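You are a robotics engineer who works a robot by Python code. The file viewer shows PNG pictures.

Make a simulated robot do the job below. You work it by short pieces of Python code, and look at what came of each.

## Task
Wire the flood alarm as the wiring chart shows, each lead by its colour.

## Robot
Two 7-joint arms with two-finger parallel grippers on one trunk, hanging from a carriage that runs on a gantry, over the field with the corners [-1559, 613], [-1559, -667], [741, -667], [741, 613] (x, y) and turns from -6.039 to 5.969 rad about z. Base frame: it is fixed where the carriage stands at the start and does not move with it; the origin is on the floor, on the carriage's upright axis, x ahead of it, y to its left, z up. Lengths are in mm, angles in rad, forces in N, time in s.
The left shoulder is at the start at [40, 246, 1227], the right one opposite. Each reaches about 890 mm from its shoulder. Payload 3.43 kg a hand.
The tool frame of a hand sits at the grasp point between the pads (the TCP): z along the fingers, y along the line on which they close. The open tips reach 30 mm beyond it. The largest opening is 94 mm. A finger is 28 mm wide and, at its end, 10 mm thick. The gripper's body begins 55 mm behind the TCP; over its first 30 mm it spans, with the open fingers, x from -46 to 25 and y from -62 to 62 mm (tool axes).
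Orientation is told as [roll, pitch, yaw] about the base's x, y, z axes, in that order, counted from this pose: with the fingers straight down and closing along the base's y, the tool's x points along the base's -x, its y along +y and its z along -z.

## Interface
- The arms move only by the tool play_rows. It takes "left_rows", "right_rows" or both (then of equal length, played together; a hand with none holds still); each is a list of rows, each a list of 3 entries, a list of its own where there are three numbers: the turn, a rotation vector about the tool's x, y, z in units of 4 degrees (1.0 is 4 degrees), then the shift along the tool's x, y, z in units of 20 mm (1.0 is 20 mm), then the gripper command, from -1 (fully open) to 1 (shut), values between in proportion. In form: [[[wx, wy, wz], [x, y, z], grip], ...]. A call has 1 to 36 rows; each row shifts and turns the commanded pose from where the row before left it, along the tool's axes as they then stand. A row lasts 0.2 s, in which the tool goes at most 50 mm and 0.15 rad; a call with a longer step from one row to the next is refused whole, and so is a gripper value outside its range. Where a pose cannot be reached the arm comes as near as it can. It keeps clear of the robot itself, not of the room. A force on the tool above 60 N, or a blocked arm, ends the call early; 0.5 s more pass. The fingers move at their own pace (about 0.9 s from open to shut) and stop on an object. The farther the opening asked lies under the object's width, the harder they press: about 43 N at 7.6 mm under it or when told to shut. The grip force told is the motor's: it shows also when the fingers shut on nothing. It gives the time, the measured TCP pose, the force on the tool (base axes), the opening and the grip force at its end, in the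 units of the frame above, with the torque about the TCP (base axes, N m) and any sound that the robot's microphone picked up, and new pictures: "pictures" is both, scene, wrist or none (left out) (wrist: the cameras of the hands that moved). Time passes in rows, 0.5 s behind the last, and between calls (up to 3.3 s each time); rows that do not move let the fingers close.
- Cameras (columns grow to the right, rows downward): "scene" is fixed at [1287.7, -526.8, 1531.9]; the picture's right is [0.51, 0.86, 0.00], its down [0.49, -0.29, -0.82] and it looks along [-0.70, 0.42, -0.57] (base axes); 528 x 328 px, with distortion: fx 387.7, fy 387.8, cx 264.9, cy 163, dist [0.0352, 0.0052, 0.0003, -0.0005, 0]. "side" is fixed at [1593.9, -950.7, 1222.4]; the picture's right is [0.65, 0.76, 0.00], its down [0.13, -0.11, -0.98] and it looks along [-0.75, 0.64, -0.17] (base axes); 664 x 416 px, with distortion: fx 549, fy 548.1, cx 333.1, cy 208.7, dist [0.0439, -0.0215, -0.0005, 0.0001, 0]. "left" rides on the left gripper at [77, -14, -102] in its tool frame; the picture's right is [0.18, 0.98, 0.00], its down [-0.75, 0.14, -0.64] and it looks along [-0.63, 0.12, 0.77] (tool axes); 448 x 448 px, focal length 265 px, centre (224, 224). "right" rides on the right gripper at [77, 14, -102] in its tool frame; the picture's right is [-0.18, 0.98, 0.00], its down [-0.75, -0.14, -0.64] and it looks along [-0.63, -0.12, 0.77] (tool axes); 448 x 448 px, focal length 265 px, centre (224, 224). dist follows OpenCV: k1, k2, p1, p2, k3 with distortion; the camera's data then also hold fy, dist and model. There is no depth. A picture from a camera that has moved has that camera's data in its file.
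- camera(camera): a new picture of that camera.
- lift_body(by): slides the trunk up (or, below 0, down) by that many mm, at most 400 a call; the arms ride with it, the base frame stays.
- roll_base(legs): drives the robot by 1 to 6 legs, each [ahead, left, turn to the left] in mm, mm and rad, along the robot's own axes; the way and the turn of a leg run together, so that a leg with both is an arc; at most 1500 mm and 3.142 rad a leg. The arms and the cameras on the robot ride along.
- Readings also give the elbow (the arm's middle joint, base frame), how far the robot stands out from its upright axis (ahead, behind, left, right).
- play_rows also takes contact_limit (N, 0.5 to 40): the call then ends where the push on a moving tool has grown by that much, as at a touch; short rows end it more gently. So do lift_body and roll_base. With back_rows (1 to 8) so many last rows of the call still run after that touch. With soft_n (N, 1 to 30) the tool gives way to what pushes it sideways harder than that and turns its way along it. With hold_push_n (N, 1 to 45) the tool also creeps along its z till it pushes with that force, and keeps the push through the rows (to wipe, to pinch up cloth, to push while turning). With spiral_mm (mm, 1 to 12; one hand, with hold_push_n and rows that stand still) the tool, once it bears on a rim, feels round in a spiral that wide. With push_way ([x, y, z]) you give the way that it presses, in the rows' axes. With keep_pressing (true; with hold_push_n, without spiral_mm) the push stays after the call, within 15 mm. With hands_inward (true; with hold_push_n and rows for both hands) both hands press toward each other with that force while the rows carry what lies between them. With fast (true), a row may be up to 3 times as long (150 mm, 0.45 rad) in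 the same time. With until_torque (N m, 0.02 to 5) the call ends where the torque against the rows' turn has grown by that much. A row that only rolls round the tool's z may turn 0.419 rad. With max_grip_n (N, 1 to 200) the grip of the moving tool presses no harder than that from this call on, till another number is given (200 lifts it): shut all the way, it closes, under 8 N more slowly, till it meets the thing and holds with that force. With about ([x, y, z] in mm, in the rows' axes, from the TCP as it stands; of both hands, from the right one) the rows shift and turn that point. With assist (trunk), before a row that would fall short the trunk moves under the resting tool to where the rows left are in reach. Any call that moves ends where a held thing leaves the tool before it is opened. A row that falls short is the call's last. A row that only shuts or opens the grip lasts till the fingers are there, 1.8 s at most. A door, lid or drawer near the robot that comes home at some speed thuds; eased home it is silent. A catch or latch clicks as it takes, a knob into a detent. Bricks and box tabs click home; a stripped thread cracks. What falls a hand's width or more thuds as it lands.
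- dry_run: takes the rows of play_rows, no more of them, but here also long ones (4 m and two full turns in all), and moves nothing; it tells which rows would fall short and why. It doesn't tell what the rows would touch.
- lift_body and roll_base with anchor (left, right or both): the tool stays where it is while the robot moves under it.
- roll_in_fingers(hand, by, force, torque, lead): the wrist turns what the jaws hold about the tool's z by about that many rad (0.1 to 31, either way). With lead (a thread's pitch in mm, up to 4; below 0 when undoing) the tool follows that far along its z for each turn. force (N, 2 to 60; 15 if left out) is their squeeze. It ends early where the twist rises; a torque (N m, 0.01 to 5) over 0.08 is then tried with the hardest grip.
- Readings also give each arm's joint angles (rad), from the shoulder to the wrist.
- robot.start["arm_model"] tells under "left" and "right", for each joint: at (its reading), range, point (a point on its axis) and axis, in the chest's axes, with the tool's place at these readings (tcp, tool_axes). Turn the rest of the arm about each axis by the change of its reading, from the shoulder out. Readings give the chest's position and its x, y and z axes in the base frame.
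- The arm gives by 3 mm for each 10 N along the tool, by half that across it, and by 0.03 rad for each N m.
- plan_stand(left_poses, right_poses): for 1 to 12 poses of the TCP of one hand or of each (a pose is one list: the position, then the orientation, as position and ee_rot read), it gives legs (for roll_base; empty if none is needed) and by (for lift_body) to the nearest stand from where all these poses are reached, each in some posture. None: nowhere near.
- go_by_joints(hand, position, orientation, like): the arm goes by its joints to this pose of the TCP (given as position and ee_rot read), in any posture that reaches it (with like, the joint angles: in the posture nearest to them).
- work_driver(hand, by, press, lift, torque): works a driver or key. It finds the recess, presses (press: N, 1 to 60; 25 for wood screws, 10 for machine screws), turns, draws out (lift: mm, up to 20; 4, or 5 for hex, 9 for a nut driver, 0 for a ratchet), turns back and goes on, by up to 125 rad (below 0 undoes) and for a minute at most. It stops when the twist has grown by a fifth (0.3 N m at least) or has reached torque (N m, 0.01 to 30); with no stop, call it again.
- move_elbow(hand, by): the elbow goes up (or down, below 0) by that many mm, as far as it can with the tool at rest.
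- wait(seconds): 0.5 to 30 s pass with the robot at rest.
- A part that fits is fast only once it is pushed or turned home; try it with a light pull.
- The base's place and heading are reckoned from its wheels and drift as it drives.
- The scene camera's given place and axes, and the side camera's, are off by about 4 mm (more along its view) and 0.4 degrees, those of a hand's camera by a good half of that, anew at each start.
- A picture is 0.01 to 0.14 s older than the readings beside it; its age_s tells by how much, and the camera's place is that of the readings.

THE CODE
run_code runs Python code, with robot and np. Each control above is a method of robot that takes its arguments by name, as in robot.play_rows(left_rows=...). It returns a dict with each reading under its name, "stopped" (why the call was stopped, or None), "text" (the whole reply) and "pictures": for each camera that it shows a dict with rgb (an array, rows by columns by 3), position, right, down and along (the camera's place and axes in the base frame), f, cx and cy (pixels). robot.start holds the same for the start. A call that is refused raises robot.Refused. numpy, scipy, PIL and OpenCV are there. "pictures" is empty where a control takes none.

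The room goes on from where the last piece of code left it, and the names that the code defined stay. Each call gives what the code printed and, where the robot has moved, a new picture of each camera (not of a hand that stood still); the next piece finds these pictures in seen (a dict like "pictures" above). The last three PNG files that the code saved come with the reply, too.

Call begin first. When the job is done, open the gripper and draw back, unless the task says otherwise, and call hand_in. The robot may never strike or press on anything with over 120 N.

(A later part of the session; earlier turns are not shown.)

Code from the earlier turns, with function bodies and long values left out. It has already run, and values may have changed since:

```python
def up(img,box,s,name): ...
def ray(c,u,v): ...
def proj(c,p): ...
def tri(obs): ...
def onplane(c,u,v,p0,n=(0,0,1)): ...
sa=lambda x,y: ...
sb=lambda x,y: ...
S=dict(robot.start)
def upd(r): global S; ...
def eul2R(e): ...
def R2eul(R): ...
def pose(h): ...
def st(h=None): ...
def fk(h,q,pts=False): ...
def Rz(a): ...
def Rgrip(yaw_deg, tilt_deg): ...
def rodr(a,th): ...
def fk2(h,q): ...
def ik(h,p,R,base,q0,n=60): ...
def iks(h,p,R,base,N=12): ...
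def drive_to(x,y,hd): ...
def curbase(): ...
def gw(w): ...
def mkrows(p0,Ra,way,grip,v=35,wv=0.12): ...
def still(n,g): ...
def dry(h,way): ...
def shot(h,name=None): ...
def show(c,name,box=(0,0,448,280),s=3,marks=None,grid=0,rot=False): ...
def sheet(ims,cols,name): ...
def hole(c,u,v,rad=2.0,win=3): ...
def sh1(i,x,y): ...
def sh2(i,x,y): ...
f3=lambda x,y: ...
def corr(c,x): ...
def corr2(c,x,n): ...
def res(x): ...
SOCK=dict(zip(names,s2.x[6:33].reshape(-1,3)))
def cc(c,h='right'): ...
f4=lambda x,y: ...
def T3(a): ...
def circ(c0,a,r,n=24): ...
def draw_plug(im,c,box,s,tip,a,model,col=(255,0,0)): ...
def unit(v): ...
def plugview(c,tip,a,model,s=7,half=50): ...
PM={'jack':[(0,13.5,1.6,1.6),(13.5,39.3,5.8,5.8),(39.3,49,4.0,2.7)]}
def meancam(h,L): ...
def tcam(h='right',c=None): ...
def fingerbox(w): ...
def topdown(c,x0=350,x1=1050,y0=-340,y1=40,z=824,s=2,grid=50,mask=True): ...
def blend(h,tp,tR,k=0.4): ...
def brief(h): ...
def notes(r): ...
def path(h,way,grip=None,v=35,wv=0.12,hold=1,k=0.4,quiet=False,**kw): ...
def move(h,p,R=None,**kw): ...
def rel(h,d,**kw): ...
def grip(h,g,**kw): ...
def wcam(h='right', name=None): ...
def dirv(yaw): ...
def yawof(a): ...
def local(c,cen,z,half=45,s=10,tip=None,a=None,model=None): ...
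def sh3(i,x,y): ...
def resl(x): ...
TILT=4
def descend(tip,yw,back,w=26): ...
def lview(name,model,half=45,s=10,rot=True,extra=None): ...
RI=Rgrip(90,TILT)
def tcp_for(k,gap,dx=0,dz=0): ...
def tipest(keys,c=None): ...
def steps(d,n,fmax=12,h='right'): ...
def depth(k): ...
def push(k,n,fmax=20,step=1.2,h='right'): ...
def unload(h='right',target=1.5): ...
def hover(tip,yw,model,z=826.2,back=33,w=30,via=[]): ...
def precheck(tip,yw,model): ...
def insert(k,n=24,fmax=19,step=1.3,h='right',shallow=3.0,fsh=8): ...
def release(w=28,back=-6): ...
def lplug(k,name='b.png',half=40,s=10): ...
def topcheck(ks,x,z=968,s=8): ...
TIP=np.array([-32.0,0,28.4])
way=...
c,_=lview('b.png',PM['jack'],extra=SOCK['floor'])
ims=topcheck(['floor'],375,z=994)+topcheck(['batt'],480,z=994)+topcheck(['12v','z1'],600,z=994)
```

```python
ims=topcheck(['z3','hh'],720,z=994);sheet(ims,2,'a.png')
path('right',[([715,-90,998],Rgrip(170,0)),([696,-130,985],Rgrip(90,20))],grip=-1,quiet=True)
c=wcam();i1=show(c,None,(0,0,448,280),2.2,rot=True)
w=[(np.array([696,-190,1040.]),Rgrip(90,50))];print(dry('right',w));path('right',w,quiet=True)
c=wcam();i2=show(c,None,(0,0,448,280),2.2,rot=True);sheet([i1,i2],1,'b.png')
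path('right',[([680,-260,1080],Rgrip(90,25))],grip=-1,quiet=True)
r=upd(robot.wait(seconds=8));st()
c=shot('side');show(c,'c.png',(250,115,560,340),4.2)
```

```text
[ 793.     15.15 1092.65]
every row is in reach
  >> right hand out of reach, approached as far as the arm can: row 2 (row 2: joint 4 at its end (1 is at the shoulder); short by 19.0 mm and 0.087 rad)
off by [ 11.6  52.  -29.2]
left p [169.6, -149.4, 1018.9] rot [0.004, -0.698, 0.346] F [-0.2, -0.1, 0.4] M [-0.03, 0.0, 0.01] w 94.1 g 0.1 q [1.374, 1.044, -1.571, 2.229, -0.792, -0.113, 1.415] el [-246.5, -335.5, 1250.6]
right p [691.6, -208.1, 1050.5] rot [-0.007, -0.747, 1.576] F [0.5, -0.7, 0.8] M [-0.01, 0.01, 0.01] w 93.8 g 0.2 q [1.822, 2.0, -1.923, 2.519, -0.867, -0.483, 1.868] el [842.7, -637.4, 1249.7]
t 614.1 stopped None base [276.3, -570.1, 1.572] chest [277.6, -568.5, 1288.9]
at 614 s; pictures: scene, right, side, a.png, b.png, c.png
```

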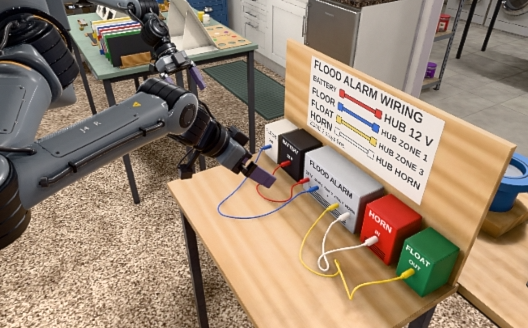

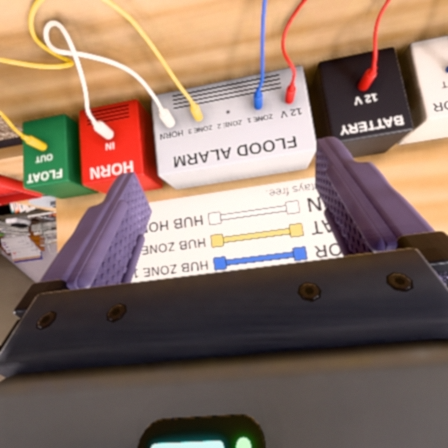

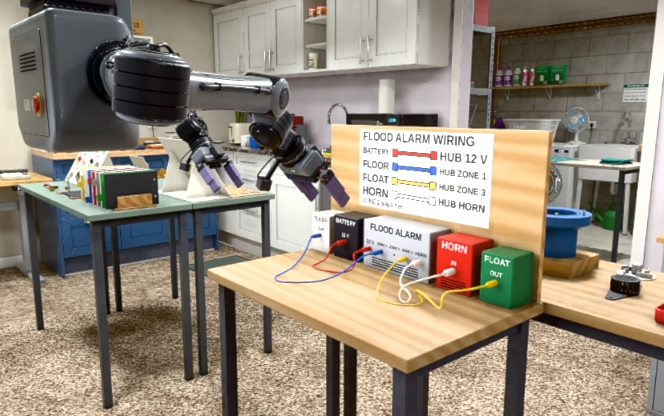

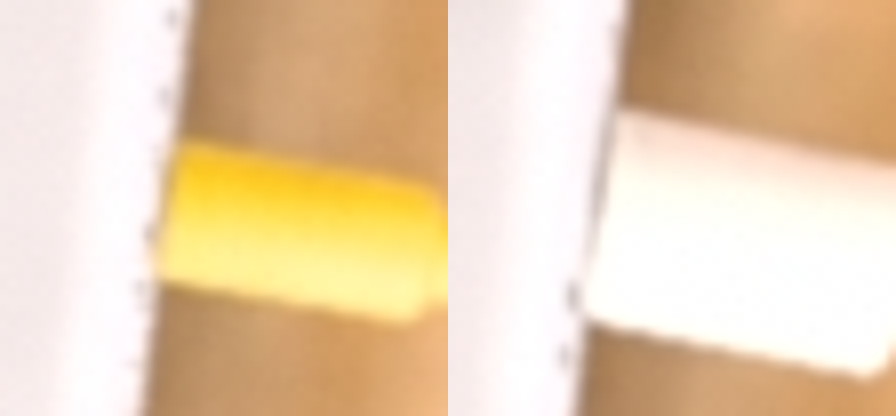

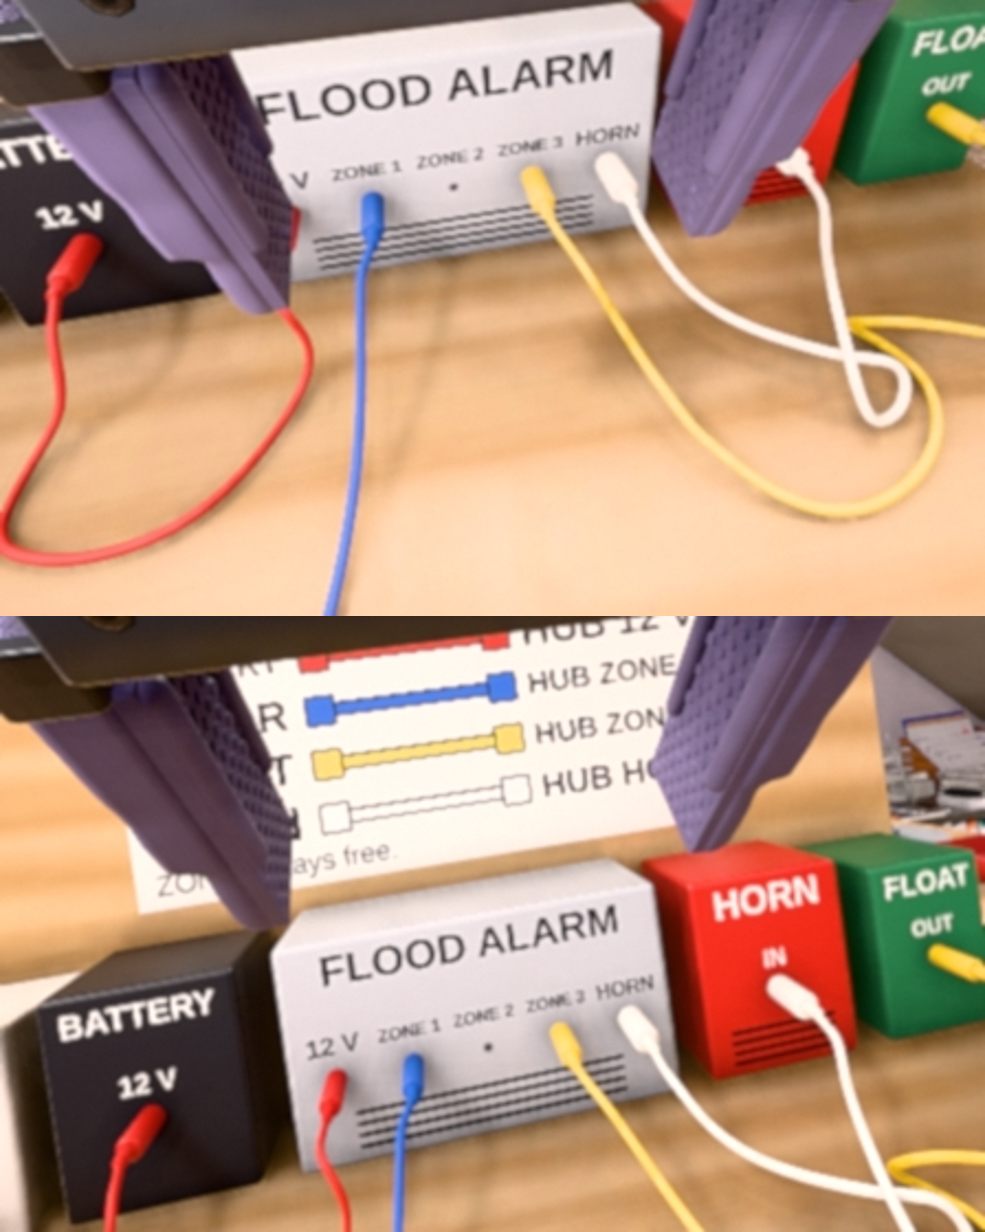

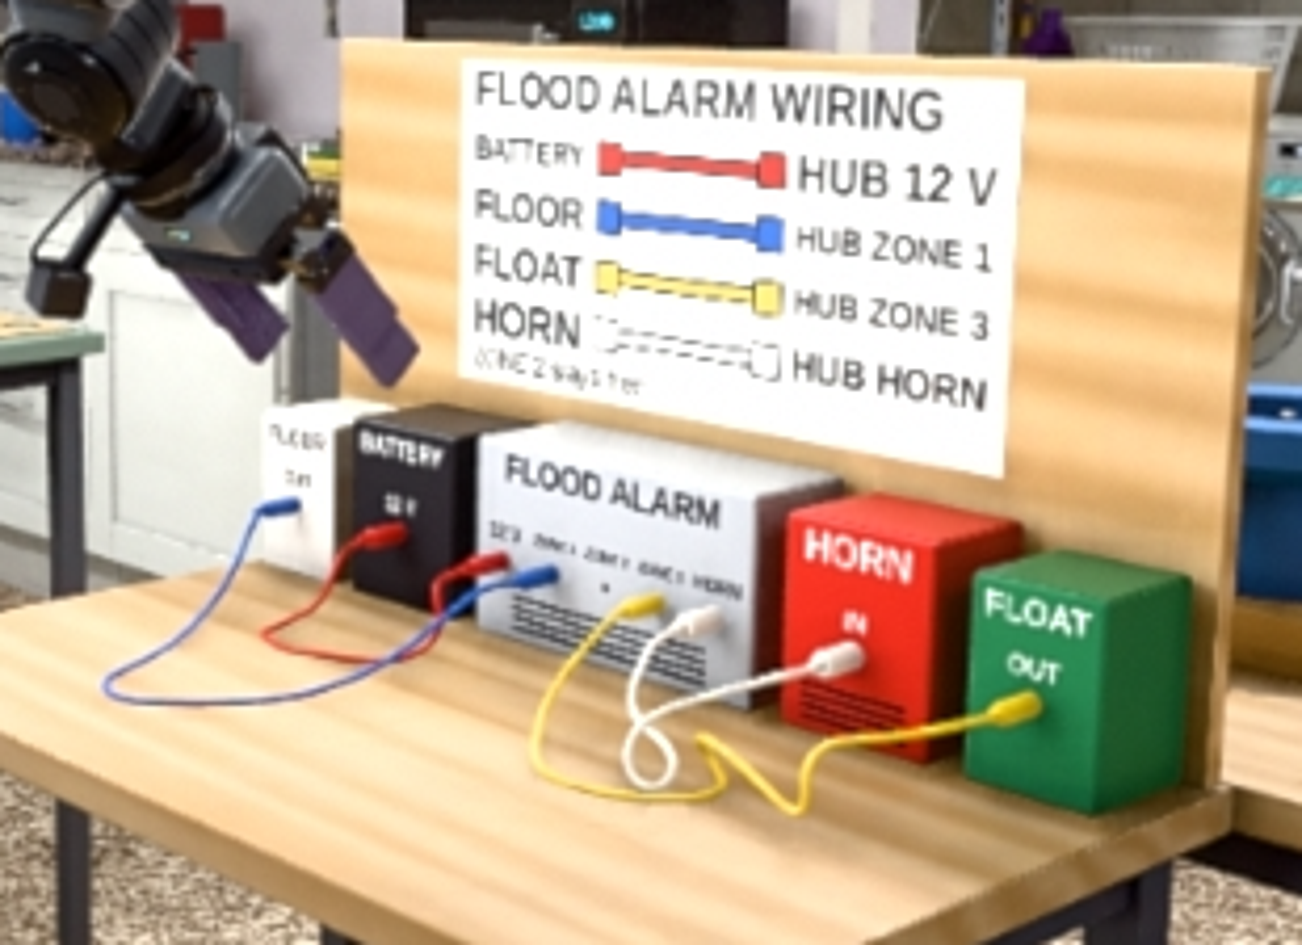

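Request:
hand_in()

```text
Handed in.
```

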